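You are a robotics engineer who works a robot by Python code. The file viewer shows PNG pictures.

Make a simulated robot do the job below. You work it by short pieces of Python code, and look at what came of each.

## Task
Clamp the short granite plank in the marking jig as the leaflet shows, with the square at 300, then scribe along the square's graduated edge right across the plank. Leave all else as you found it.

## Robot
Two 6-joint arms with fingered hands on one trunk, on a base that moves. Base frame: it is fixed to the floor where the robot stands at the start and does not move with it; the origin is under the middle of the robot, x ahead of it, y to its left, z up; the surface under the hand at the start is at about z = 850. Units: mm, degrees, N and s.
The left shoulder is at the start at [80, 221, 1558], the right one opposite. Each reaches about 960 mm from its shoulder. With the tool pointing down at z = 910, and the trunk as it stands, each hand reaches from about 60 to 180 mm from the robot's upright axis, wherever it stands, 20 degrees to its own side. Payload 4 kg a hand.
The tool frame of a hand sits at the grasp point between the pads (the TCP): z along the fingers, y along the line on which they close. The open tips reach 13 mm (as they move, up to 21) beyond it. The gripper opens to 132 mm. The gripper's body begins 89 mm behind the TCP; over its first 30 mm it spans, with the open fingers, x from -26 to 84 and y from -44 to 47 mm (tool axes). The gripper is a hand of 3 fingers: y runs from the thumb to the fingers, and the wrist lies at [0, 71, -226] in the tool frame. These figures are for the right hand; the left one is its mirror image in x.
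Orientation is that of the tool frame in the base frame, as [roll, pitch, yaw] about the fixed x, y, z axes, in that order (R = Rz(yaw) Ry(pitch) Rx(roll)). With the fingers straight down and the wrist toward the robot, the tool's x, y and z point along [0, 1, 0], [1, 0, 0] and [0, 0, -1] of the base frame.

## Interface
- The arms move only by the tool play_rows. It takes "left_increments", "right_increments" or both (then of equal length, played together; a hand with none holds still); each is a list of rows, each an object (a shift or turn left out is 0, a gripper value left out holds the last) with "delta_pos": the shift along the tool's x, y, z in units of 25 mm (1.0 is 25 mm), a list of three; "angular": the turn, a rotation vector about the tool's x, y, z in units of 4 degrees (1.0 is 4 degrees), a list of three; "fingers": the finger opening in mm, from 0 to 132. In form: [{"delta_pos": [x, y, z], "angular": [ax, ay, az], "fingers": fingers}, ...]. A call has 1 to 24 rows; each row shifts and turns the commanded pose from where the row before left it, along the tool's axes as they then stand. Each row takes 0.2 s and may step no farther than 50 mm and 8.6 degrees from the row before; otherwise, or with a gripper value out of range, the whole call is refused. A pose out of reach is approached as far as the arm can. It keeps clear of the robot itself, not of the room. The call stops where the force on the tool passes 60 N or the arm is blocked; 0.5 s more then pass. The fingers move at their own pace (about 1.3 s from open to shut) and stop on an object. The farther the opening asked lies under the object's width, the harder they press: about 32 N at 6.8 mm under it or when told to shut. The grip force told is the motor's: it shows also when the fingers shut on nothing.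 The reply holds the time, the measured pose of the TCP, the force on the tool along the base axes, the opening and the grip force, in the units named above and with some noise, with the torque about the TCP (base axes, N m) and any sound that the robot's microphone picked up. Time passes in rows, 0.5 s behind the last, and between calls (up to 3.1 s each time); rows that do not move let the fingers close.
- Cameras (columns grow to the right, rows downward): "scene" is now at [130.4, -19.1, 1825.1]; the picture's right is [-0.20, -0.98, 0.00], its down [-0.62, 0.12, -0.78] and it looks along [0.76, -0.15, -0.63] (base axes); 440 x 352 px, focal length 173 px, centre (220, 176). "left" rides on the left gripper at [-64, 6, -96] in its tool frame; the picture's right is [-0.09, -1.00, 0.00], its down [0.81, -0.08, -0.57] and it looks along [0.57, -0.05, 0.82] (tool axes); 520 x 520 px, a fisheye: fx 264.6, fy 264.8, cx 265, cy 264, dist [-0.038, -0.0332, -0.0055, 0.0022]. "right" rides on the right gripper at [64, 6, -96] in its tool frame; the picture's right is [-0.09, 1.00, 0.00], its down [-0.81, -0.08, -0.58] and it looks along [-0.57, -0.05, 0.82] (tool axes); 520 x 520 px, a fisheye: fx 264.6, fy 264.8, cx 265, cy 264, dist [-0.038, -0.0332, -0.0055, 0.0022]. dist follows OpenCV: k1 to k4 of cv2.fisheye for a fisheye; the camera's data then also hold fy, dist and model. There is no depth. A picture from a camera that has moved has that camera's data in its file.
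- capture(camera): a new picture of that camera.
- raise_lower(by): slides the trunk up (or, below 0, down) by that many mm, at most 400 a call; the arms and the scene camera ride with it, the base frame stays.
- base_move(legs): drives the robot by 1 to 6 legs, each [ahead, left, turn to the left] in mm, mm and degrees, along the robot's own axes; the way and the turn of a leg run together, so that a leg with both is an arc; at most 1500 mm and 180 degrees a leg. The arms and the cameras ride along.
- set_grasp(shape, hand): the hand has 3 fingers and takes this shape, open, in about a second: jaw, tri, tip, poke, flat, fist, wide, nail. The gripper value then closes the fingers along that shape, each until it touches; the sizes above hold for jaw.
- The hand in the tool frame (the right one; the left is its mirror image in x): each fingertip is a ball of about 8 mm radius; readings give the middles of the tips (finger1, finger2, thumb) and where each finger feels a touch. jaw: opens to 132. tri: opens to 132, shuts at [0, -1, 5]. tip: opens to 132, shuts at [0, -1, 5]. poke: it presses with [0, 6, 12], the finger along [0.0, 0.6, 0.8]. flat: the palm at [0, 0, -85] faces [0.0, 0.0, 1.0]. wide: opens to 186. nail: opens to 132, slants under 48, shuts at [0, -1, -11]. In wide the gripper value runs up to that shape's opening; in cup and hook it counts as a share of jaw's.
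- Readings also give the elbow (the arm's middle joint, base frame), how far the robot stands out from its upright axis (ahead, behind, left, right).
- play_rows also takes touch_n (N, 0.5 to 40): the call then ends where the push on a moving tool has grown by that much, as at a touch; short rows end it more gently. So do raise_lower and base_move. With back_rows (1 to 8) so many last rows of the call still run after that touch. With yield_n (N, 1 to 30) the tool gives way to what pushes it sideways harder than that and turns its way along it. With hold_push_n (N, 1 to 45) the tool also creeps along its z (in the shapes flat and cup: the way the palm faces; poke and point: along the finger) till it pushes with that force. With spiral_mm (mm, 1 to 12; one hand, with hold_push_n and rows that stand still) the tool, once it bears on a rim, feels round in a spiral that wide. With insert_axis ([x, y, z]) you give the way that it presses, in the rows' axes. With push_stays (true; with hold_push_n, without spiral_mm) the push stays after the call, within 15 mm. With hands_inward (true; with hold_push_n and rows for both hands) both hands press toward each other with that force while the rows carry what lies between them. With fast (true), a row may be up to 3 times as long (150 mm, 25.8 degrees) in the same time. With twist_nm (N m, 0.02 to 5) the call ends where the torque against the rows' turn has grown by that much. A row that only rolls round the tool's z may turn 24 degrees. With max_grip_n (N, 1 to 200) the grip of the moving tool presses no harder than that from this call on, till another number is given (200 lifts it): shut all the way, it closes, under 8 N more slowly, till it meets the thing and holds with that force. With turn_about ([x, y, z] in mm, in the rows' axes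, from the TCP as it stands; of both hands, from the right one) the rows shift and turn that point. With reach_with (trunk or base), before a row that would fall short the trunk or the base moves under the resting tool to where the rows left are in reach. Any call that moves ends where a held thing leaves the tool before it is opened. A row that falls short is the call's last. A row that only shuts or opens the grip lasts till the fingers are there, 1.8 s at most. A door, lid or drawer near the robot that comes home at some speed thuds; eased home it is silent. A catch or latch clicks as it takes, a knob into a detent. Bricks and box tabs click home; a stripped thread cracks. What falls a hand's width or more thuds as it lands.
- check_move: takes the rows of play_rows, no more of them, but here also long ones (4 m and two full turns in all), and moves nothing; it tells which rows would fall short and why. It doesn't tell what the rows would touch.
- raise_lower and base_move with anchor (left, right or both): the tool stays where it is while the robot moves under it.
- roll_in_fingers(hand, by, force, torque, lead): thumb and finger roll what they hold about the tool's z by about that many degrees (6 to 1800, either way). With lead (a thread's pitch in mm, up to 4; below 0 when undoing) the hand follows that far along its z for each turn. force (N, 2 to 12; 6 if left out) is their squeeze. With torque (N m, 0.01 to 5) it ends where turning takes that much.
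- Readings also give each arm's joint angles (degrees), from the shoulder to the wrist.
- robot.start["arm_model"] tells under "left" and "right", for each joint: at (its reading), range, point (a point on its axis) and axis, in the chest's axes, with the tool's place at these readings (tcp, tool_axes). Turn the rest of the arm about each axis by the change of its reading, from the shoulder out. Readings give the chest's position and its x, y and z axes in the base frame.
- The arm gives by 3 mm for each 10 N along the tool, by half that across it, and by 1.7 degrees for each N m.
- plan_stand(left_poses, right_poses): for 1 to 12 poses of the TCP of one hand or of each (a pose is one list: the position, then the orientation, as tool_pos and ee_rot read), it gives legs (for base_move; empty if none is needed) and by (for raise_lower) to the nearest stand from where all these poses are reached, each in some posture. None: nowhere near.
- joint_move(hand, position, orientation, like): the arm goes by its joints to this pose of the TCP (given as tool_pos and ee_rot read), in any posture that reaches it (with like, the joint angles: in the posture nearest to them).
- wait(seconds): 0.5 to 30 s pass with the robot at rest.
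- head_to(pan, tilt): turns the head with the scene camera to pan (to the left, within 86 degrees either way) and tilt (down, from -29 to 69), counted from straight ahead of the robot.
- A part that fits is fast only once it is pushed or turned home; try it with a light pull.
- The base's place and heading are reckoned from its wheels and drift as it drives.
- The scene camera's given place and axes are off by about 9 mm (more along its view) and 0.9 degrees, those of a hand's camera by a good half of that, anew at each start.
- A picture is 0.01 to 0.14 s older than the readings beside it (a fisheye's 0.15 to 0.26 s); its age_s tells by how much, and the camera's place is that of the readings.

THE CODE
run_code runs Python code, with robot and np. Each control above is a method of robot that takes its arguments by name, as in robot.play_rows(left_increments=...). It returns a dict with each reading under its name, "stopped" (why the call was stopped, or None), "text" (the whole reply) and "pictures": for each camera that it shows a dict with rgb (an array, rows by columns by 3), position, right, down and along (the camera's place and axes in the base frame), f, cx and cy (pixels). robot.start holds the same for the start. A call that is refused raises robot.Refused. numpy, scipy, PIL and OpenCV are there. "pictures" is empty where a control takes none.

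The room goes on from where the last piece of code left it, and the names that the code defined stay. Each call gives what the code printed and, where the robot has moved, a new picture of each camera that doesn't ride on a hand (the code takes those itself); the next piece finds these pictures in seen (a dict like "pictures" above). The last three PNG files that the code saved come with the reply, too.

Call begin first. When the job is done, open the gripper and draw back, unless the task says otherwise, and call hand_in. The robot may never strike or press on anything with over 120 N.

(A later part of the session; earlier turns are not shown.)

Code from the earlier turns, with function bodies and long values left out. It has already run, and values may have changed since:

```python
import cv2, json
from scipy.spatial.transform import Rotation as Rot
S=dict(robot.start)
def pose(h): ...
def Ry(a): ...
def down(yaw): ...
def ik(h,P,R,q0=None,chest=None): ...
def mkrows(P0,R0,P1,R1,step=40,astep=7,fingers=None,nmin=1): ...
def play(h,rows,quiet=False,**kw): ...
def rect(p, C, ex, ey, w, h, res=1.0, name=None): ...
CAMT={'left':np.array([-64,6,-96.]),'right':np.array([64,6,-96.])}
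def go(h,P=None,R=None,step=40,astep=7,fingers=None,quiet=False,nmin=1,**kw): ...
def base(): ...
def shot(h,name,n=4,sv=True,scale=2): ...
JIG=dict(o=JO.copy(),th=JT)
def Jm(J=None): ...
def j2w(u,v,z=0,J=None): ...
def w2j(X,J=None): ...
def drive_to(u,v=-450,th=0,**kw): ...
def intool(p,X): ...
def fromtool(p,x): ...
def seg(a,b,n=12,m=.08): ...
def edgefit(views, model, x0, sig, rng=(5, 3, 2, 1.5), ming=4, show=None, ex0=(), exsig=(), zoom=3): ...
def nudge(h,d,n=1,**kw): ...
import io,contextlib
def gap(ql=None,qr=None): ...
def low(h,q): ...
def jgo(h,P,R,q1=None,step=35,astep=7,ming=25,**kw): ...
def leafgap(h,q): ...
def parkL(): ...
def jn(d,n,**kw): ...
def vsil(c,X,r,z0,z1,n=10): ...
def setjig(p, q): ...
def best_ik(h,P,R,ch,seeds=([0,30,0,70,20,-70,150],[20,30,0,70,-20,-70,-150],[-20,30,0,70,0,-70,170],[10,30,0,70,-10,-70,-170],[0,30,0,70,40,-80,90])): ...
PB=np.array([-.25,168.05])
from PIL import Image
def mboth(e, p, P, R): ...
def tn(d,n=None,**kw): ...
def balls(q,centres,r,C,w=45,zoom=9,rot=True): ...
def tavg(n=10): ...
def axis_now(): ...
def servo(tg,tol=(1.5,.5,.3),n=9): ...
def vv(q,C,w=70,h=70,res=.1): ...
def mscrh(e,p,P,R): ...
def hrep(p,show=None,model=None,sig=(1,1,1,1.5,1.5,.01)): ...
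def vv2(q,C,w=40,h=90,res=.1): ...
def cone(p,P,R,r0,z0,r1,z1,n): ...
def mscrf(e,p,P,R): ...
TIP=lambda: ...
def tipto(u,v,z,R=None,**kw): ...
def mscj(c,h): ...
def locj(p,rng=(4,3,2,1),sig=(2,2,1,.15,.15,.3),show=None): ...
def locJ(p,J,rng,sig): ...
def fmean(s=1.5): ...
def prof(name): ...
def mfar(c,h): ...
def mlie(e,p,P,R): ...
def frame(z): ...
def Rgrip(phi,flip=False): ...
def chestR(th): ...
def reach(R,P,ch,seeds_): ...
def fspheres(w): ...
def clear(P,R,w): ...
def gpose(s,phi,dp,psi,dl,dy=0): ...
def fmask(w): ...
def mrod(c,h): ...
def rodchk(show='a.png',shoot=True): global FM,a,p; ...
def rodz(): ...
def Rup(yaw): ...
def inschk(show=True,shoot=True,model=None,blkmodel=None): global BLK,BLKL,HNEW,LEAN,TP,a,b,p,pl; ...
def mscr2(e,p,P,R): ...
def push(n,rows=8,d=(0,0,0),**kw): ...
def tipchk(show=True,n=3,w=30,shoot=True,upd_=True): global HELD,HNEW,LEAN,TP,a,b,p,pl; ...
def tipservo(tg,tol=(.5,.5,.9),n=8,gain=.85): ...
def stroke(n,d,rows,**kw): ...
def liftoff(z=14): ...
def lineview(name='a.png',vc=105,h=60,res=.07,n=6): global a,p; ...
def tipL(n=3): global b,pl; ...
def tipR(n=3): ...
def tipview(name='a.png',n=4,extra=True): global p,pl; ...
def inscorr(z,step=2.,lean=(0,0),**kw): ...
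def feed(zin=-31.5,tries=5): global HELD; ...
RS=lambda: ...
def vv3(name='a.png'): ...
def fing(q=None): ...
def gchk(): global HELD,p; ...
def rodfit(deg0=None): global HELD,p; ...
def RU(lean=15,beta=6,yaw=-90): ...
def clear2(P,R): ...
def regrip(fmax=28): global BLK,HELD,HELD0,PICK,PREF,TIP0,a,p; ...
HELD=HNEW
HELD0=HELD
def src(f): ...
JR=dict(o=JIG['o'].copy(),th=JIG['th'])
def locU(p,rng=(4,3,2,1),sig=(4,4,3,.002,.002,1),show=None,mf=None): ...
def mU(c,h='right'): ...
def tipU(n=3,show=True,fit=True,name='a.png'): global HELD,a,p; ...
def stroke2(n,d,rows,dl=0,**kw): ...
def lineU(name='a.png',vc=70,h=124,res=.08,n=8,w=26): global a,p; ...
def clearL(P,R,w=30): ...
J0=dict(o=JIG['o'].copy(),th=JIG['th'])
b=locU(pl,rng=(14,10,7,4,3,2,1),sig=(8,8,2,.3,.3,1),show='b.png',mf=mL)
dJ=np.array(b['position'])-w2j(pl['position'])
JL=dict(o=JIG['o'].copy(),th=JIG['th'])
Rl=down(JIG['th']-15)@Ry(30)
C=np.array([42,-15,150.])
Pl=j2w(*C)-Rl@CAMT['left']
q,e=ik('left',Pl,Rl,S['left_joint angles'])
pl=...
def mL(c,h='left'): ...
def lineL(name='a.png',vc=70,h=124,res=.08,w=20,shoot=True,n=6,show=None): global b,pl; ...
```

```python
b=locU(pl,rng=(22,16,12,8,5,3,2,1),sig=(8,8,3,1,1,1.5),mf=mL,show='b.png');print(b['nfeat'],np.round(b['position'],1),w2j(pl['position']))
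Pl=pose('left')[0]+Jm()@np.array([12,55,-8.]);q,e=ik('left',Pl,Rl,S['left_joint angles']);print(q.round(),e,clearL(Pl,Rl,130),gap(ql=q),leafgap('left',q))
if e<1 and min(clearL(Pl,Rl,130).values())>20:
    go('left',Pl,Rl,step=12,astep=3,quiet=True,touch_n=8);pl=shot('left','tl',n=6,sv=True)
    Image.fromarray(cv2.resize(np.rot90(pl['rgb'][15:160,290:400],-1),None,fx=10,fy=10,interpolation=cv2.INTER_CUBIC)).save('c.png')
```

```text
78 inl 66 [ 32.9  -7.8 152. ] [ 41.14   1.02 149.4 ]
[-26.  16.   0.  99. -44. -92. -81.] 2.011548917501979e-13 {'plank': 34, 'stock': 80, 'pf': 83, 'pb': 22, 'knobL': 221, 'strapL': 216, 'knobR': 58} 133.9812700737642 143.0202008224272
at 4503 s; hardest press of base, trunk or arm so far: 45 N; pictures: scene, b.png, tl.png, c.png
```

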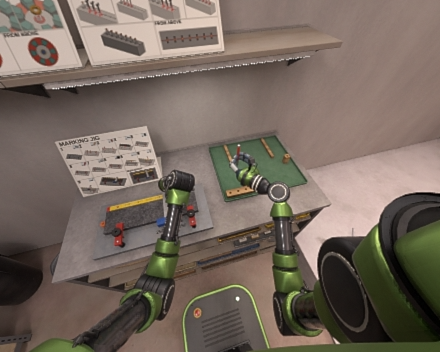

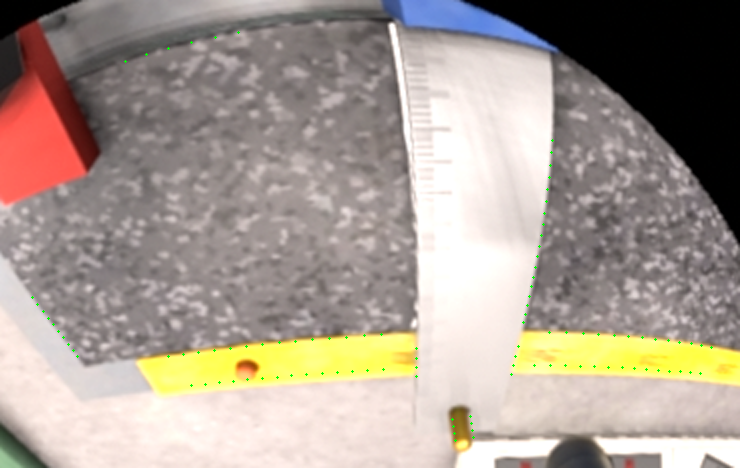

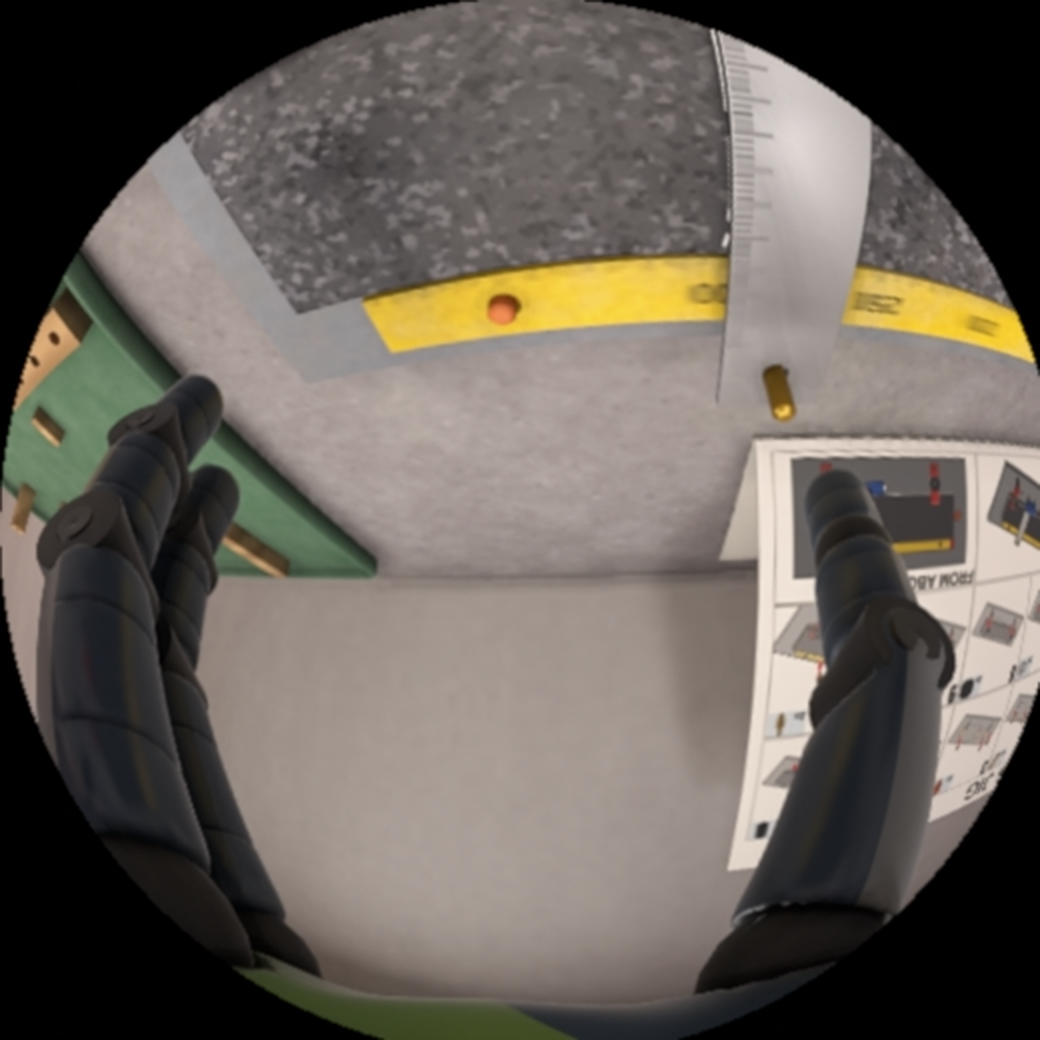

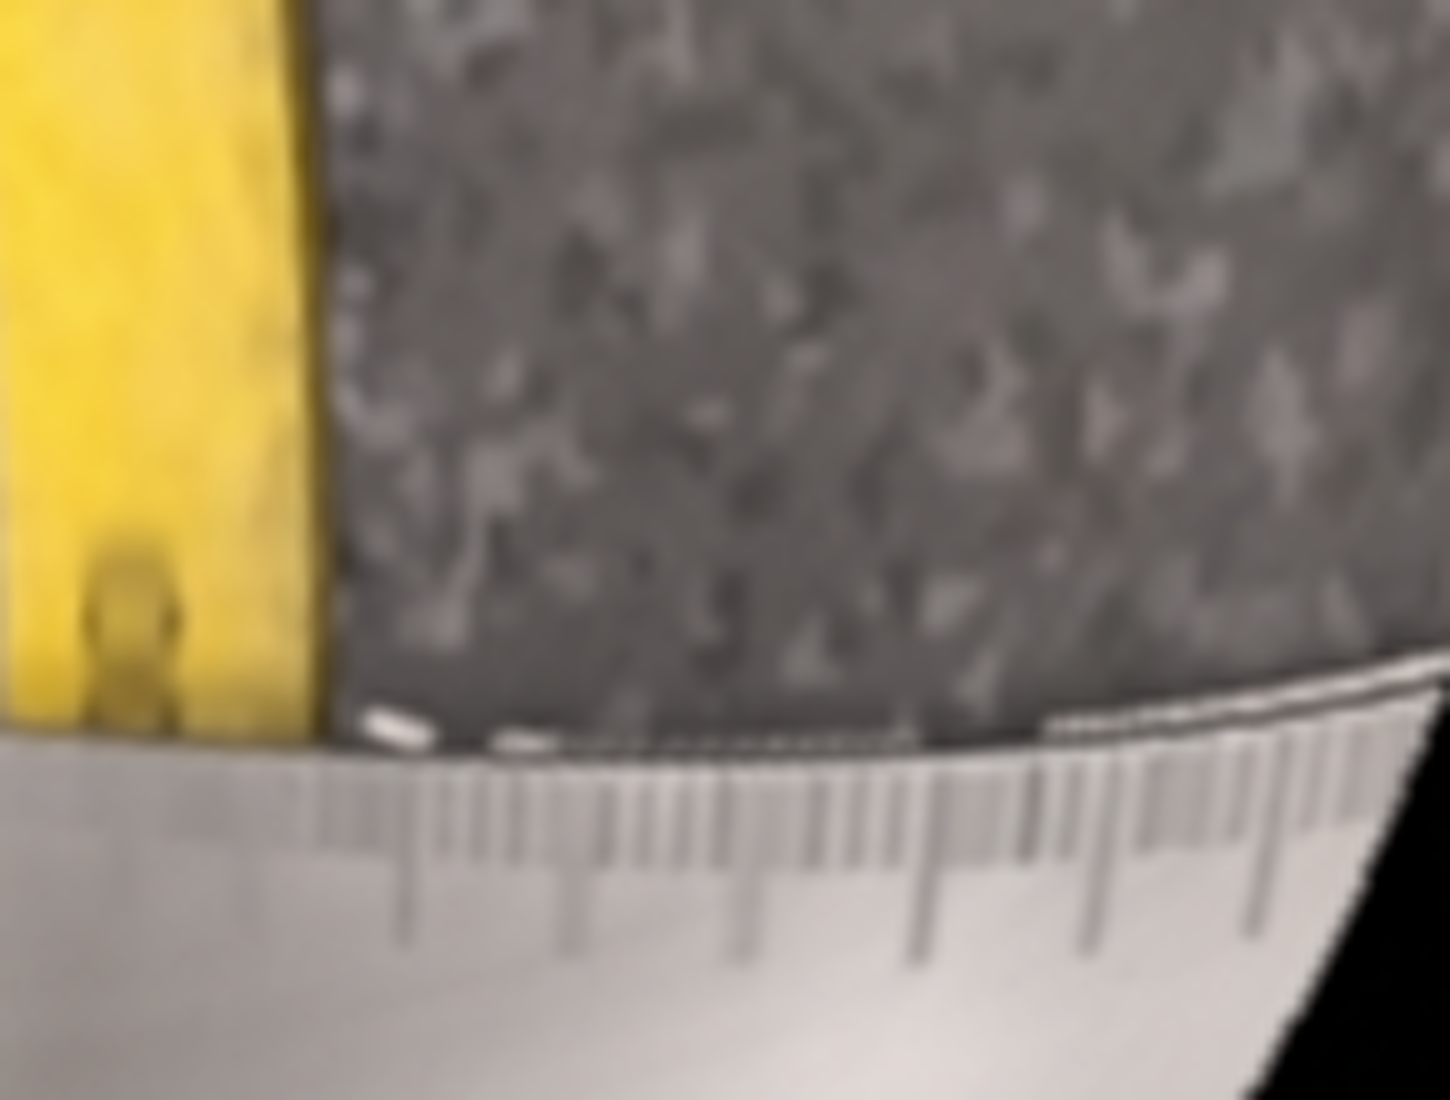

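```python
nudge('left',Jm()@np.array([0,-30,90.]),6,quiet=True)
JIG.update(o=JR['o'].copy(),th=JR['th'])
parkL()
r=drive_to(-280,-500);print(r['stopped'],w2j(np.r_[base()[:2],0]),base())
rodfit(0)
R=RU(lean=19);P=j2w(22,90,140)-R@TIP()
q1,e=ik('right',P,R,[-15,20,0,70,105,67,-15]);print(q1.round(),e);q0=np.array(S['right_joint angles'])
print(min(low('right',q0+(q1-q0)*t)-873 for t in np.linspace(0,1,11)),min(leafgap('right',q0+(q1-q0)*t) for t in np.linspace(0,1,11)))
```

```text
park low 1031 leaf 182
base [ 58.5 482.1  -8. ] stop None
None [-269.13 -498.76 -873.18] [ 58.5 482.1  -8. ]
  inl 97 grip [0.1 2.1] top x 56.4 deg [ 2.2 -0.5] tip [-44.4  96.7 165.5] touch [[12.4, 4.8, 3.0], [-10.9, 4.0, 3.0], [-0.4, -5.2, 2.9]] F [-0.6 -0.6 -1. ] T [0.01 0.03 0.01]
[-17.  18.   0.  92. 114.  76. -37.] 2.600313735405152e-13
113.21364069122387 179.21194912039368
at 4516 s; hardest press of base, trunk or arm so far: 45 N; pictures: scene
```

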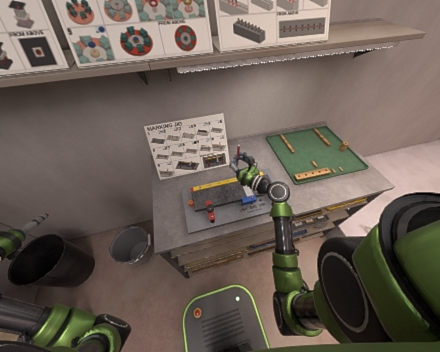

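```python
p=shot('right','t',n=3,sv=False)
a=locj(p,rng=(16,12,9,6,4,3,2,1),sig=(12,12,1.,.002,.002,1),show='b.png');J0=dict(o=JIG['o'].copy(),th=JIG['th']);setjig(p,a);print(a['nfeat'],JIG,Jm().T@(JIG['o']-J0['o']))
dj=JIG['o']-J0['o'];JIG['o']=np.r_[JIG['o'][:2],873.2]
R=RU(lean=19);P=j2w(22,90,140)-R@TIP();q1,e=ik('right',P,R,[-15,20,0,70,105,67,-15])
jgo('right',P,R,q1,step=25,astep=5,quiet=True)
tipto(24,112,76,R=R,step=8)
p=shot('right','t',n=3,sv=False)
a=locU(p,rng=(14,10,7,5,3,2,1),sig=(8,8,2,.5,.5,.7),show='a.png');print(a['nfeat'],fromtool(a,TIP()),w2j(fromtool(p,TIP())))
```

```text
81 inl 70 {'o': array([507.86, 136.55, 873.81]), 'th': np.float64(-9.022973961391642)} [ 7.88 -4.07  0.63]
76 inl 75 [ 23.72 107.13  76.06] [ 22.18 108.21  76.27]
at 4529 s; hardest press of base, trunk or arm so far: 45 N; pictures: scene, b.png, a.png
```

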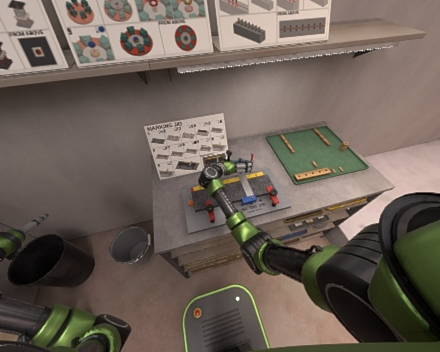

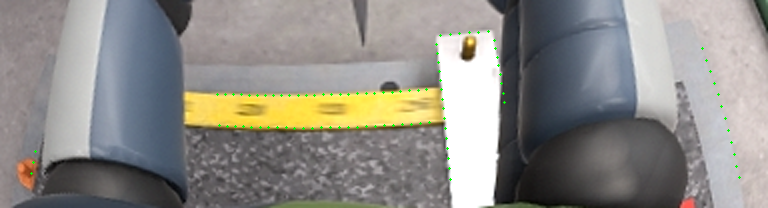

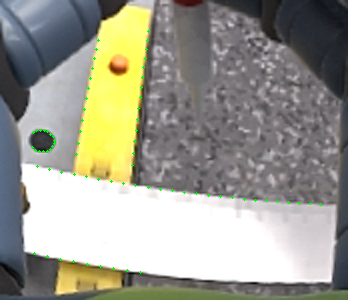

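```python
setjig(p,a);JR=dict(o=JIG['o'].copy(),th=JIG['th']);print(JR)
TIPF=TIP().copy();print(TIPF)
t,tp=tipU(show=False,fit=False)
jn([23-t[0],120-t[1],53-t[2]],8)
t,tp=tipU(show=False,fit=False)
jn([22-t[0],120.5-t[1],42-t[2]],6)
t,tp=tipU(fit=False)
```

```text
{'o': array([509.87, 138.74, 873.31]), 'th': np.float64(-9.070279151532517)}
[-77.22  -2.95   2.78]
68 inl 68 | tip [ 24.7 106.9  76.1] on plane [49.5 98.1] rigid(cam) [ 23.7 107.2  76.1] rigid(arm) [ 24.6 106.7  76.1] 
   rod 94 inl 75 grip [0.2 2.3] top x 56.3 deg [ 2.1 -1.1] tipdist 14.4 F [-0.5  0.  -0.3] T [0. 0. 0.] touch [[11.8, 5.0, 3.8], [-11.5, 5.0, 2.7], [-0.1, -4.9, 3.3]]
moved [np.float64(-1.6942207205814874), np.float64(13.129627957307576), np.float64(-23.079864645301768)]  at [ 28.43 141.88 125.54] F [ 0.68  0.21 -0.9 ] T [ 0.01 -0.02  0.01]
81 inl 79 | tip [ 23.3 120.4  52.4] on plane [ 33.2 116.9] rigid(cam) [ 22.8 120.1  52.7] rigid(arm) [ 23.3 119.6  51.6] 
   rod 96 inl 82 grip [-0.1  2.5] top x 56.2 deg [ 2.4 -0.7] tipdist 14.4 F [ 0.1  0.5 -0.7] T [-0.04  0.02 -0.02] touch [[11.8, 5.0, 2.5], [-11.6, 4.9, 2.5], [0.1, -5.2, 3.9]]
moved [np.float64(-1.3478277164861794), np.float64(0.08177775532686837), np.float64(-10.388624292740772)]  at [ 27.   142.62 115.79] F [-0.25 -0.65 -0.05] T [ 0.01  0.01 -0.02]
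78 inl 70 | tip [ 21.7 121.6  42.4] on plane [ 25.3 120.3] rigid(cam) [ 20.9 121.3  42.7] rigid(arm) [ 21.9 120.3  41.9] 
   rod 99 inl 80 grip [-0.1  2.4] top x 56.3 deg [ 2.4 -0.9] tipdist 14.4 F [ 0.3  0.  -0.8] T [ 0.04 -0.   -0.02] touch [[12.3, 5.4, 3.1], [-11.0, 5.1, 2.8], [0.2, -4.5, 3.2]]
at 4539 s; hardest press of base, trunk or arm so far: 45 N; pictures: scene, a.png
```

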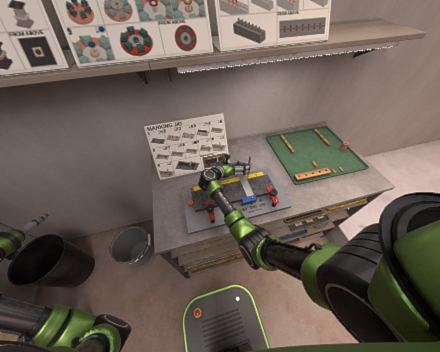

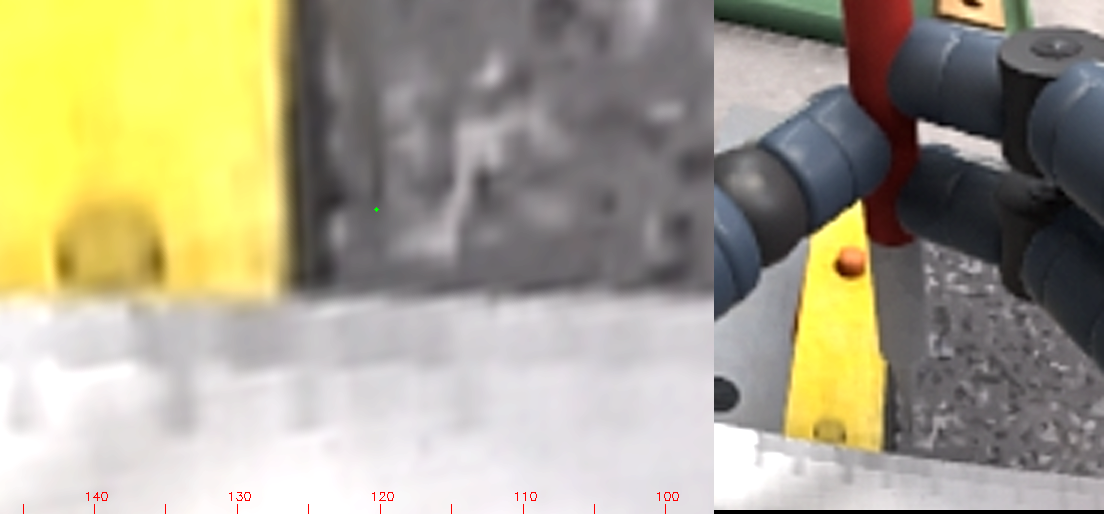

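```python
jn([0,-0.5,-5.5],20,touch_n=1.0)
t,tp=tipU(fit=False)
```

```text
moved [0, -0.5, -5.5]  at [ 26.23 144.27 109.09] F [ 0.1   0.32 -1.2 ] T [ 0.02 -0.01  0.01]
76 inl 68 | tip [ 21.2 121.9  35.5] on plane [ 20.5 122.2] rigid(cam) [ 19.7 121.8  35.8] rigid(arm) [ 21.1 121.9  35.2] 
   rod 93 inl 76 grip [-0.3  2.6] top x 56.2 deg [ 2.1 -1.2] tipdist 13.9 F [-0.3 -0.  -0.3] T [ 0.   -0.01 -0.04] touch [[11.8, 5.2, 3.1], [-11.2, 4.2, 3.5], [0.8, -4.7, 3.6]]
at 4546 s; hardest press of base, trunk or arm so far: 45 N; pictures: scene, a.png
```

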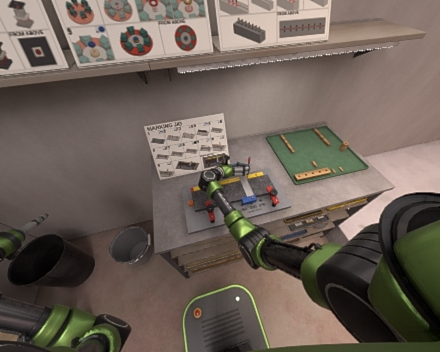

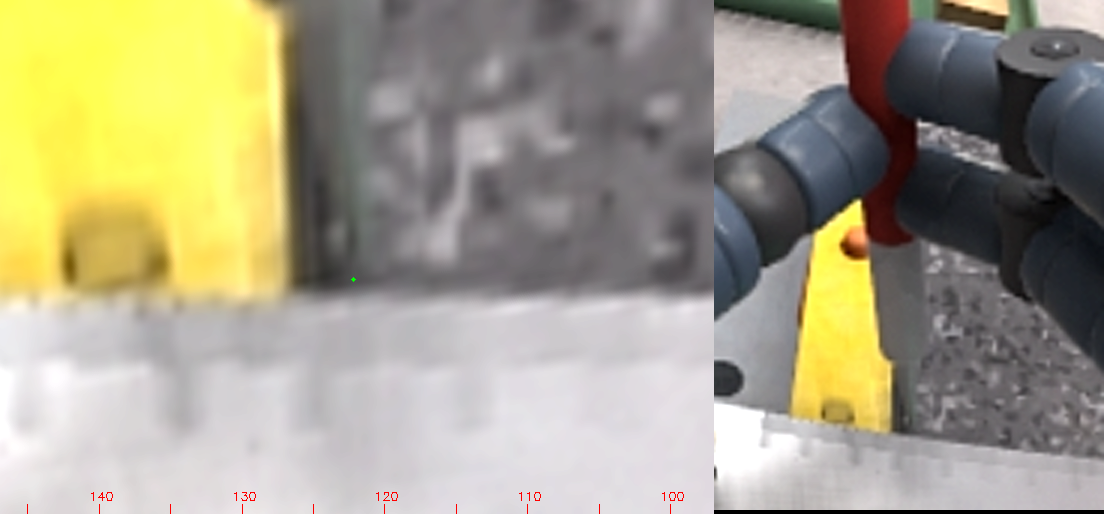

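```python
jn([-0.3,-0.5,-2.8],16,touch_n=1.2)
t,tp=tipU(fit=False)
```

```text
> stopped in row 11 (right hand): the force on the tool changed by as much as was asked; the commanded pose now lies on the row's line, as far along as the tool got
moved [-0.3, -0.5, -2.8] stop at [ 26.88 143.36 107.69] F [-0.09  0.54  1.5 ] T [-0.02 -0.01  0.02]
76 inl 69 | tip [ 21.3 119.3  35.4] on plane [ 20.6 119.6] rigid(cam) [ 19.7 121.   35.2] rigid(arm) [ 21.8 121.   33.8] 
   rod 98 inl 80 grip [-0.3  2.7] top x 56.3 deg [ 0.7 -1.2] tipdist 13.1 F [0.1 0.9 0.4] T [-0.05 -0.03  0.01] touch [[12.0, 4.5, 2.9], [-11.4, 5.1, 2.2], [-0.4, -4.8, 3.8]]
at 4551 s; hardest press of base, trunk or arm so far: 45 N; pictures: scene, a.png
```

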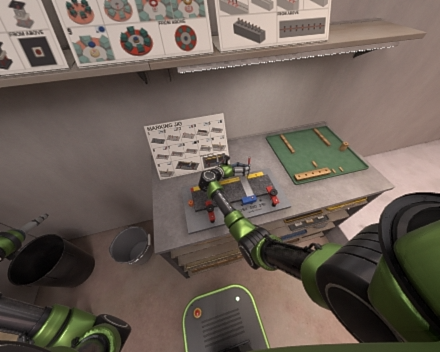

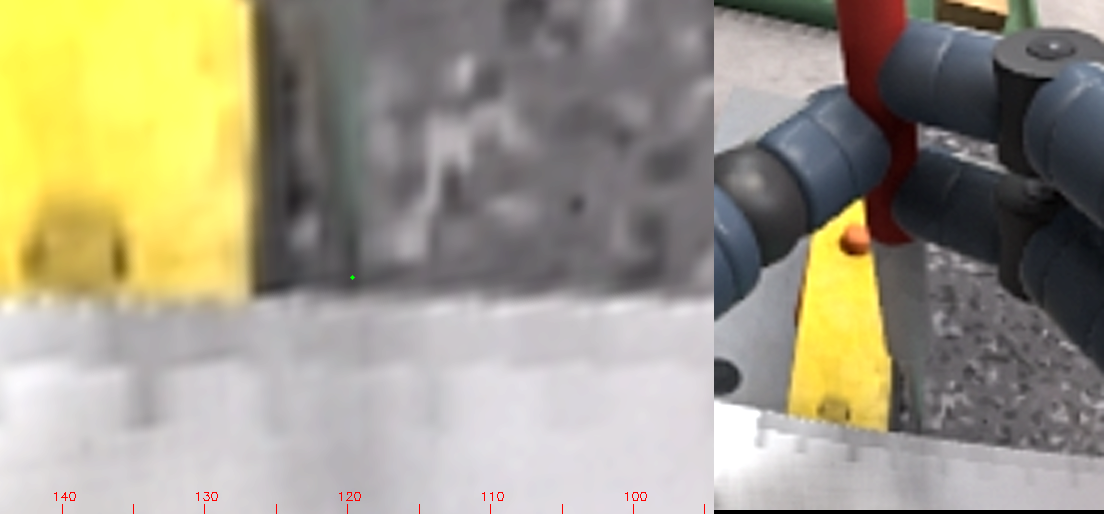

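```python
stroke(1.0,[-3.8,2.0,0],16)
t,tp=tipU(fit=False)
```

```text
stroke 1.0 [-3.8, 2.0, 0] None F [0.1 0.1 1.4] T [-0.07 -0.03 -0.01] []
76 inl 64 | tip [ 19.3 121.1  34.8] on plane [ 18.1 121.6] rigid(cam) [ 17.5 123.1  34.4] rigid(arm) [ 19.2 122.3  34.6] 
   rod 94 inl 82 grip [-0.2  2.8] top x 56.3 deg [ 0.5 -1.3] tipdist 13.1 F [-0.4  0.4  1.2] T [-0.05  0.   -0.02] touch [[12.1, 4.7, 3.2], [-12.0, 4.9, 3.0], [0.2, -4.8, 3.5]]
at 4557 s; hardest press of base, trunk or arm so far: 45 N; pictures: scene, a.png
```

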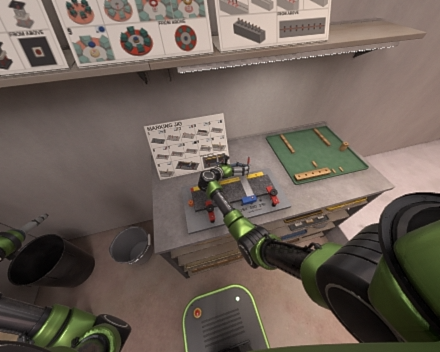

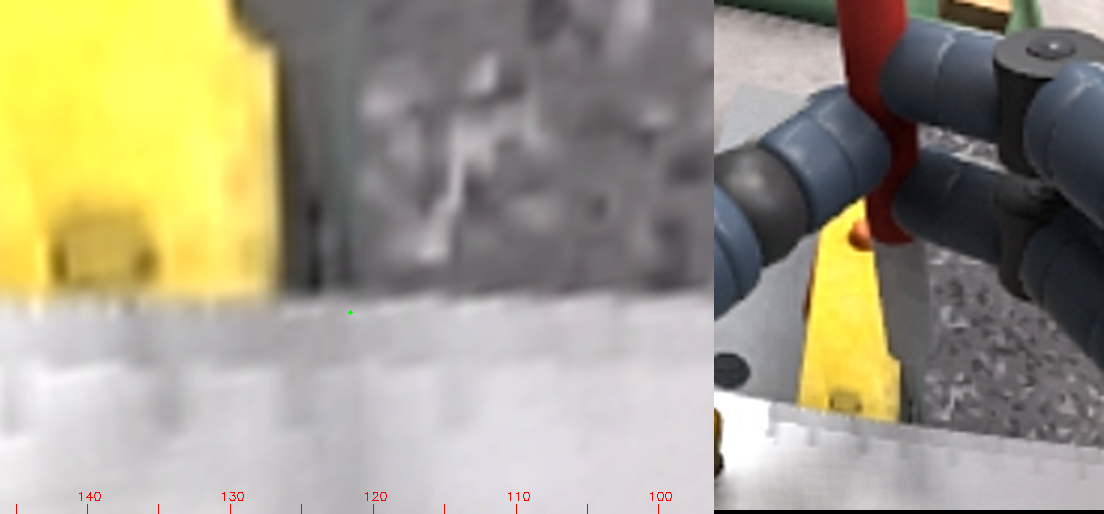

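```python
stroke(1.0,[-1.2,0.6,0],8)
t,tp=tipU(fit=False,name='b.png')
if tp[1]<123.3 and tp[0]<18.2:
    stroke(5.3,[0,-0.5,0],8)
    stroke(5.3,[-0.3,-20,0],24)
    t,tp=tipU(fit=False)
```

```text
stroke 1.0 [-1.2, 0.6, 0] None F [-1.1  0.3  0.7] T [0.   0.04 0.  ] []
76 inl 67 | tip [ 21.2 121.9  33.8] on plane [ 19.3 122.5] rigid(cam) [ 16.9 123.4  33.6] rigid(arm) [ 18.4 123.7  32.5] 
   rod 95 inl 83 grip [-0.4  8.5] top x 56.6 deg [0.7 1.1] tipdist 10.1 F [ 0.5  0.3 -0.8] T [0.01 0.01 0.02] touch [[12.9, 4.3, 9.3], [-11.7, 2.5, 9.2], [1.3, -3.3, 8.8]]
at 4560 s; hardest press of base, trunk or arm so far: 45 N; pictures: scene, b.png
```

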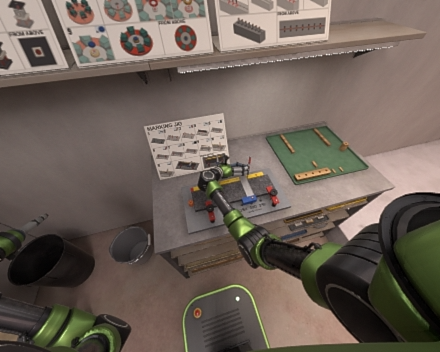

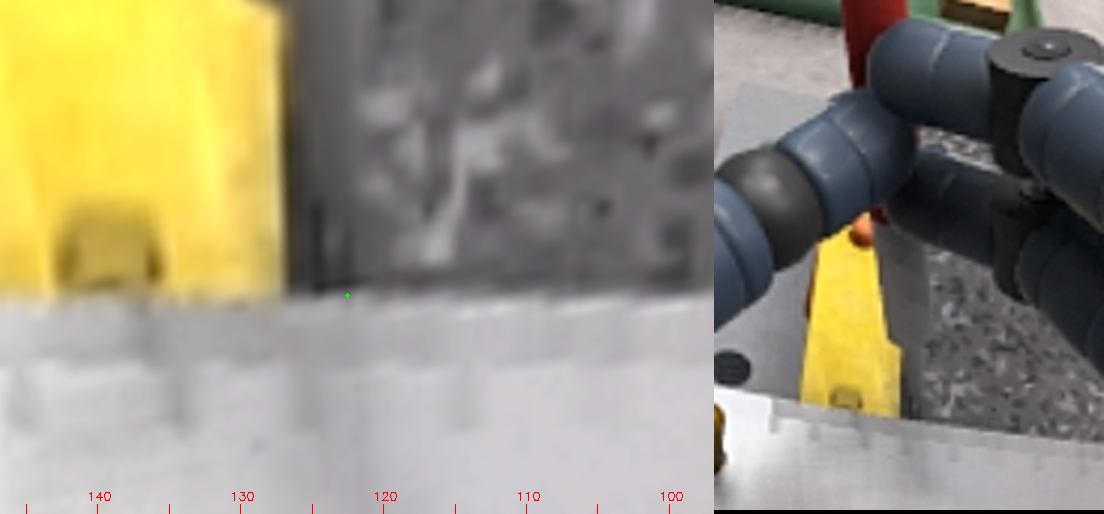

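```python
play('right',[{'fingers':0}]*3,quiet=True,max_grip_n=10)
print(S['right_grip_width'],S['right_grip_force'],S['right_fingertips'],S['right_touch'])
p=shot('right','t',n=2,sv=True)
print(S['right_grip_width'],S['right_grip_force'],S['right_fingertips'],S['right_touch'])
```

```text
1.9 10.7 [[12.8, 7.0, 2.8], [-11.7, 6.3, 2.9], [-0.8, -3.8, 1.3]] [[13.1, 4.9, 12.3], [-10.6, 3.7, 11.6], [1.7, -4.3, 10.6]]
1.9 9.9 [[12.2, 6.9, 4.1], [-11.7, 6.3, 2.9], [-0.8, -3.8, 1.3]] [[14.1, 5.1, 11.3], [-8.5, 3.8, 10.8], [1.9, -2.9, 9.1]]
at 4562 s; hardest press of base, trunk or arm so far: 45 N; pictures: scene, t.png
```

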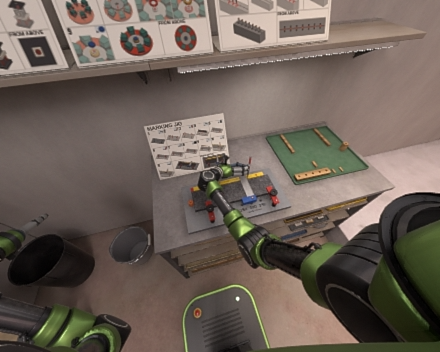

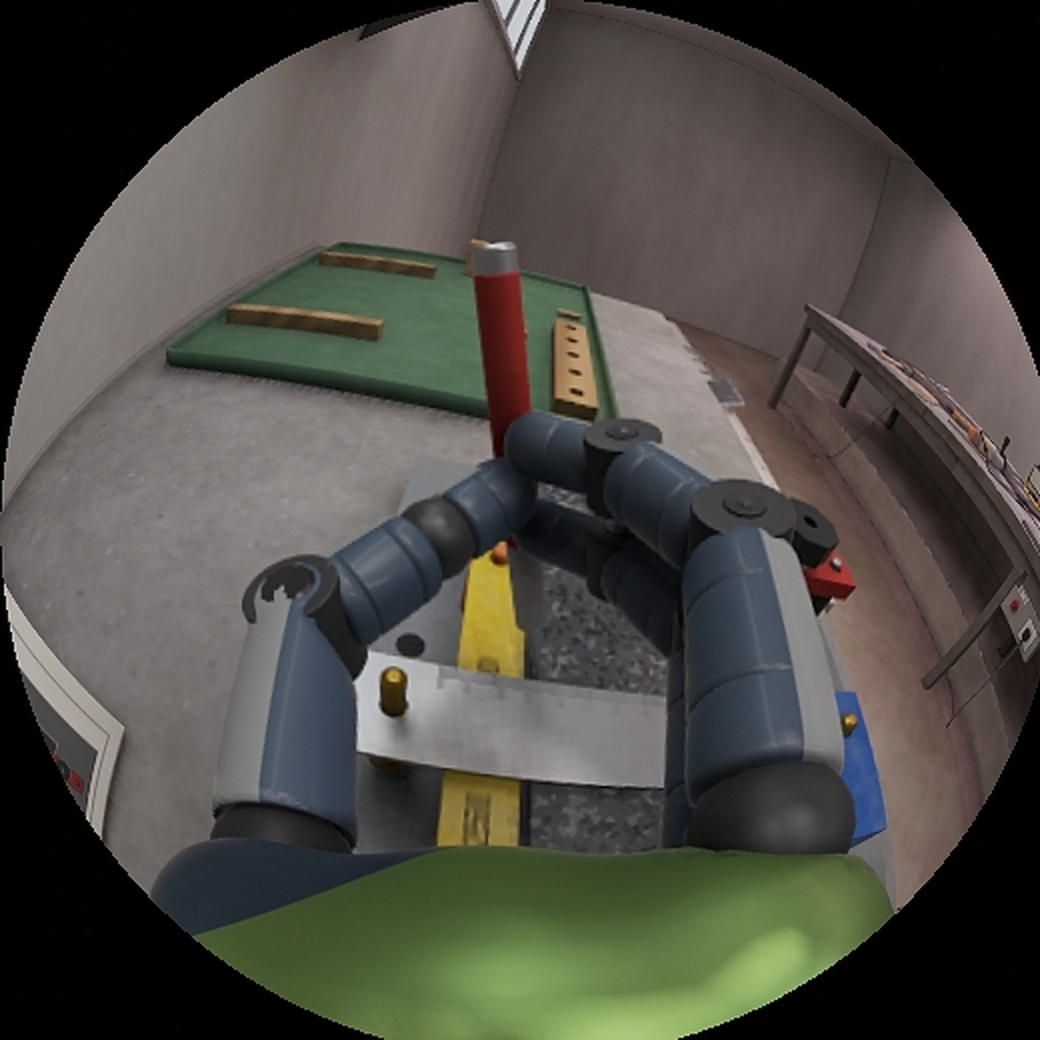

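```python
rod0=HELD
def rodfit2(p,g=(0,10)):
    Rr_=HELD0[1];H=(np.array([0,g[0],g[1]])+Rr_[:,2]*56,Rr_)
    with contextlib.redirect_stdout(io.StringIO()) as o: P,R,e=edgefit([p],mscrf,(fromtool(p,H[0]),p['tool'][1]@H[1]),(1,1.5,1.,3,3,.01),rng=(4,3,2,1),ming=3,show='b.png')
    H=(intool(p,P),p['tool'][1].T@R);ax=H[1][:,2];print(o.getvalue()[:20],(H[0]-ax*H[0][0]/ax[0]).round(1),H[0].round(1),np.degrees(np.arcsin(ax[1:])).round(1),w2j(fromtool(p,H[0]-ax*133.7)).round(1));return H
H=rodfit2(p)
qn=np.array(S['right_joint angles']);print(qn)
for tc in ((95,88),(-110,85)):
  for psi in (-120,-105,-90,-75,-60,-45):
    Rf=down(JIG['th']+psi);Pf=j2w(tc[0],tc[1],54)
    print(tc,psi,best_ik('right',Pf,Rf,np.array(S['chest position']),seeds=([0,10,0,90,150,80,0],[0,10,0,90,120,80,-30],[0,10,0,90,-20,-80,170],[0,10,0,90,-20,-80,-170])))
```

```text
fit n 93 inl 78 x [- [0.  0.1 9.4] [56.3  0.9 11.5] [0.8 2.2] [ 22.1 121.8  32.8]
[-15.9  21.    0.   69.9 108.5  68.6 -18.4]
(95, 88) -120 [[15, 14, 0, 100, -11, -76, -165]]
(95, 88) -105 []
(95, 88) -90 [[20, 14, 0, 100, 12, -76, 163]]
(95, 88) -75 [[22, 16, 0, 98, 22, -80, 147]]
(95, 88) -60 [[23, 17, 0, 96, 31, -87, 133]]
(95, 88) -45 [[24, 20, 0, 92, 37, -94, 120]]
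(-110, 85) -120 [[-11, 13, 0, 101, 154, 84, 38], [-11, 13, 0, 101, -26, -84, -142]]
(-110, 85) -105 [[-9, 12, 0, 103, 164, 79, 23], [-9, 12, 0, 103, -16, -79, -157]]
(-110, 85) -90 [[-7, 11, 0, 104, -5, -76, -173]]
(-110, 85) -75 [[-4, 11, 0, 104, 6, -76, 171]]
(-110, 85) -60 [[-2, 12, 0, 103, 17, -79, 155]]
(-110, 85) -45 [[0, 14, 0, 101, 27, -84, 141]]
at 4562 s; hardest press of base, trunk or arm so far: 45 N; pictures: b.png
```

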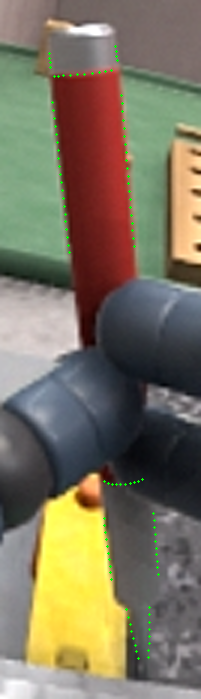

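```python
HELD=H;T=TIP();P0,R0=pose('right');t0=w2j(P0+R0@T)
WP=[(t0,R0),(t0+[0,-1,10],R0),(np.array([5,112,50.]),RU(10,35,-98)),(np.array([-100,106,51.]),RU(3,70,-114)),(np.array([-180,106,48.]),RU(0,88,-122))]
from scipy.spatial.transform import Slerp
poses=[(P0,R0)]
for (ta,Ra),(tb,Rb),n in zip(WP,WP[1:],(3,7,8,6)):
    sl=Slerp([0,1],Rot.from_matrix([Ra,Rb]))
    for s in np.linspace(0,1,n+1)[1:]:
        Ri=sl(s).as_matrix();poses.append((j2w(*(ta+(tb-ta)*s))-Ri@T,Ri))
q=qn.copy()
for Pi,Ri in poses[1:]:
    q,e=ik('right',Pi,Ri,q);c=clear2(w2j(Pi),Jm().T@Ri);print(q.round(),round(e,1),w2j(Pi).round(),min(c,key=c.get),min(c.values()),'low',round(low('right',q)-873),'leaf',round(leafgap('right',q)),'gap',round(gap(qr=q)))
rows=sum((mkrows(a_[0],a_[1],b_[0],b_[1],1e9,1e9) for a_,b_ in zip(poses,poses[1:])),[]);print(len(rows),max(np.linalg.norm(r['angular'])*4 for r in rows),max(np.linalg.norm(r['delta_pos'])*25 for r in rows))
```

```text
[-16.  22.   0.  69. 108.  68. -18.] 0.0 [ 24. 146. 110.] plank 32 low 73 leaf 101 gap 308
[-16.  22.   0.  69. 109.  69. -19.] 0.0 [ 24. 145. 113.] plank 35 low 77 leaf 103 gap 308
[-16.  22.   0.  70. 109.  69. -19.] 0.0 [ 24. 145. 116.] plank 38 low 80 leaf 105 gap 308
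[-15.  21.   0.  73. 112.  70. -19.] 0.0 [ 27. 142. 118.] pb 46 low 89 leaf 110 gap 309
[-14.  21.   0.  76. 115.  71. -19.] 0.0 [ 30. 138. 119.] pb 50 low 97 leaf 116 gap 309
[-14.  21.   0.  78. 118.  72. -18.] 0.0 [ 33. 135. 119.] pb 53 low 98 leaf 121 gap 309
[-13.  21.   0.  81. 122.  73. -17.] 0.0 [ 37. 131. 119.] pb 56 low 97 leaf 127 gap 310
[-12.  20.   0.  83. 125.  74. -16.] 0.0 [ 40. 127. 118.] pb 59 low 96 leaf 132 gap 310
[-11.  20.   0.  86. 128.  75. -15.] 0.0 [ 42. 123. 118.] plank 59 low 95 leaf 138 gap 310
[ -9.  20.   0.  88. 131.  76. -14.] 0.0 [ 45. 119. 116.] plank 58 low 93 leaf 144 gap 311
[ -9.  20.   0.  89. 133.  78. -11.] 0.0 [ 37. 114. 113.] plank 55 low 90 leaf 146 gap 311
[ -9.  20.   0.  91. 135.  80.  -7.] 0.0 [ 28. 110. 110.] plank 52 low 86 leaf 148 gap 311
[ -9.  20.   0.  92. 137.  82.  -4.] 0.0 [ 19. 105. 107.] plank 49 low 82 leaf 150 gap 311
[ -9.  20.   0.  94. 139.  84.  -0.] 0.0 [  9. 100. 103.] plank 44 low 77 leaf 152 gap 311
[ -9.  19.   0.  95. 141.  85.   4.] 0.0 [-1. 95. 98.] plank 40 low 73 leaf 155 gap 311
[ -9.  19.   0.  96. 143.  86.   8.] 0.0 [-12.  90.  94.] plank 36 low 68 leaf 157 gap 311
[ -9.  18.   0.  98. 145.  87.  12.] 0.0 [-23.  85.  89.] plank 31 low 63 leaf 159 gap 311
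[ -9.  17.   0.  99. 147.  88.  16.] 0.0 [-34.  80.  83.] plank 26 low 57 leaf 162 gap 311
[ -9.  16.   0. 100. 148.  88.  20.] 0.0 [-47.  77.  79.] plank 22 low 53 leaf 163 gap 311
[-10.  15.   0. 101. 148.  88.  24.] 0.0 [-60.  75.  75.] plank 18 low 48 leaf 165 gap 311
[-11.  15.   0. 102. 149.  88.  27.] 0.0 [-74.  72.  71.] plank 14 low 44 leaf 166 gap 311
[-12.  14.   0. 103. 150.  88.  31.] 0.0 [-87.  69.  66.] plank 10 low 39 leaf 167 gap 311
[-12.  13.   0. 103. 151.  88.  35.] 0.0 [-101.   67.   62.] plank 6 low 35 leaf 169 gap 311
[-13.  12.   0. 104. 151.  87.  40.] 0.0 [-115.   64.   57.] plank 2 low 30 leaf 170 gap 311
24 5.155136737829039 15.000593685514591
at 4562 s; hardest press of base, trunk or arm so far: 45 N; pictures: none, as the robot has not moved
```

```python
r=play('right',rows,quiet=True);print(r['stopped'],S['right_touch'],S['right_grip_width'],S['right_force'],w2j(pose('right')[0]))
p=shot('right','t',n=1,sv=True);print(S['right_touch'],S['right_fingertips'])
```

```text
None [[15.4, 5.3, 10.8], [-7.9, 4.6, 11.3], [3.4, -3.5, 9.6]] 2.4 [-0.5, 1.2, -0.7] [-115.92   64.16   58.99]
[[14.7, 5.2, 11.4], [-8.5, 4.5, 11.1], [2.5, -2.7, 10.4]] [[12.2, 6.9, 4.1], [-11.7, 6.3, 2.9], [-0.8, -3.8, 1.3]]
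at 4568 s; hardest press of base, trunk or arm so far: 45 N; pictures: scene, t.png
```

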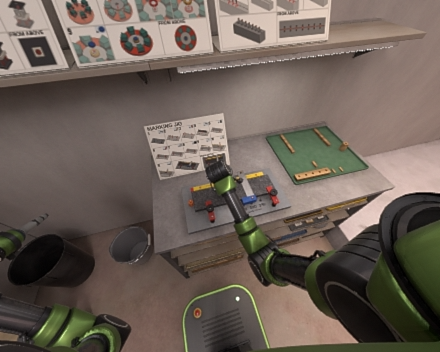

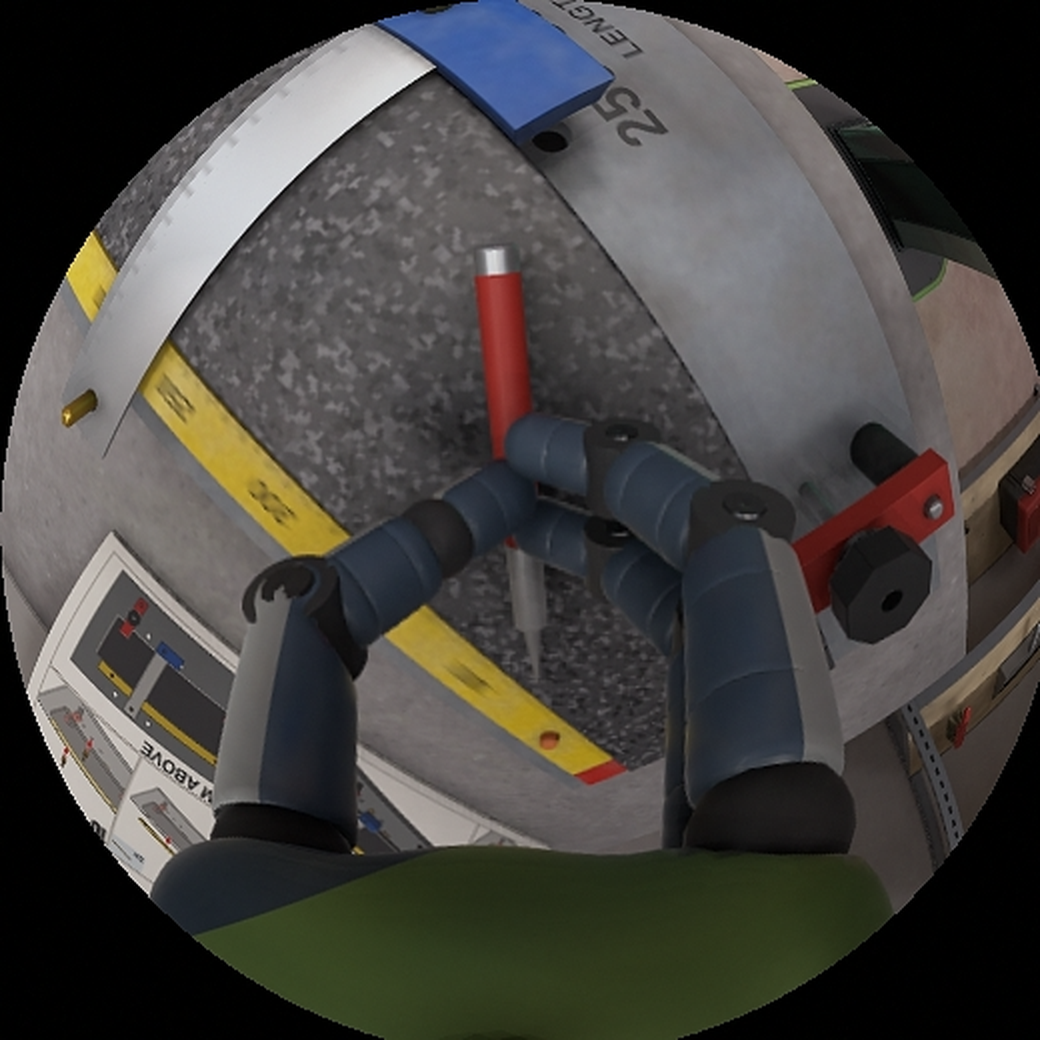

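```python
jn([0,0,-11],16,touch_n=1.5)
print(S['right_touch'],S['right_fingertips'])
p=shot('right','t',n=1,sv=False);H=rodfit2(p)
z=w2j(pose('right')[0])[2]
if z<53.5:
    play('right',[{'fingers':20}]*2,quiet=True)
p=shot('right','t',n=2,sv=True);print(S['right_touch'],S['right_fingertips'],S['right_grip_width'],fmean(1));H=rodfit2(p)
```

```text
> stopped in row 14 (right hand): the force on the tool changed by as much as was asked; the commanded pose now lies on the row's line, as far along as the tool got
moved [0, 0, -11] stop at [-115.31   61.62   51.04] F [-0.21  0.02 -0.5 ] T [ 0.02 -0.   -0.01]
[[12.1, 5.5, 10.8], [-11.0, 3.8, 11.0], [-0.1, -2.8, 10.1]] [[12.2, 6.9, 4.1], [-11.7, 6.3, 2.9], [0.3, -3.2, 1.2]]
fit n 96 inl 76 x [- [0.  0.3 9.2] [56.6  1.3 10.7] [1.1 1.6] [-179.9  103.2   41.1]
Traceback (most recent call last):
  File "code444", line 7, in <module>
    p=shot('right','t',n=2,sv=True);print(S['right_touch'],S['right_fingertips'],S['right_grip_width'],fmean(1));H=rodfit2(p)
                                          ~^^^^^^^^^^^^^^^
KeyError: 'right_touch'
at 4575 s; hardest press of base, trunk or arm so far: 45 N; pictures: scene, b.png, t.png
```

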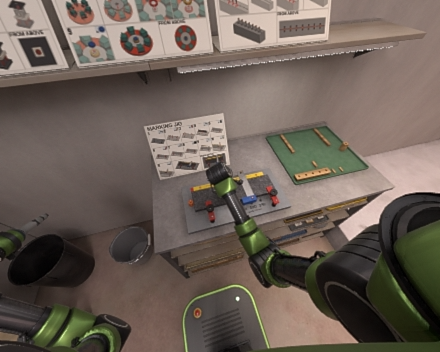

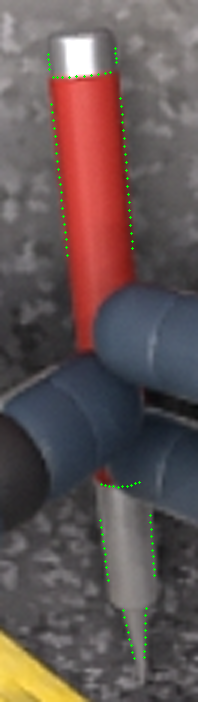

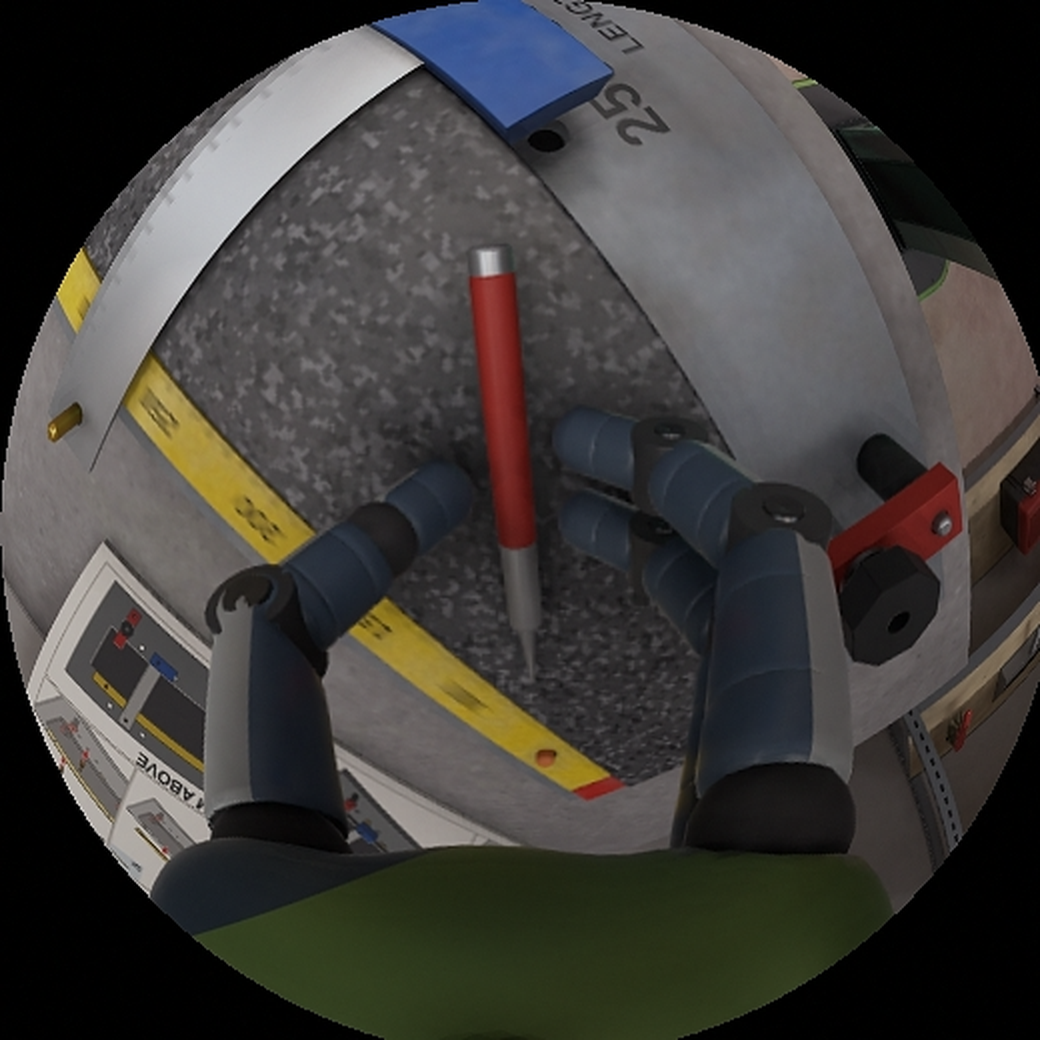

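```python
import linecache
ks=sorted([k for k in linecache.cache if k.startswith('code')],key=lambda k:int(k[4:]));print(len(ks),ks[:2],ks[-2:])
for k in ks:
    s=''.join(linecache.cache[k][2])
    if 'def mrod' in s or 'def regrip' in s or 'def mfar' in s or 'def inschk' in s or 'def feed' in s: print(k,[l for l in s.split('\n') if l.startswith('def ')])
```

```text
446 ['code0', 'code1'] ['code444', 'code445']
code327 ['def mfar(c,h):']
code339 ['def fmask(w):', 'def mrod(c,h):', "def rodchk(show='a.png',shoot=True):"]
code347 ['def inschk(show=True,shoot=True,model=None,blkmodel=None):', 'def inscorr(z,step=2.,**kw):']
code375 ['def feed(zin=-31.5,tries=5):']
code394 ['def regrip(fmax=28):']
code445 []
at 4575 s; hardest press of base, trunk or arm so far: 45 N; pictures: none, as the robot has not moved
```

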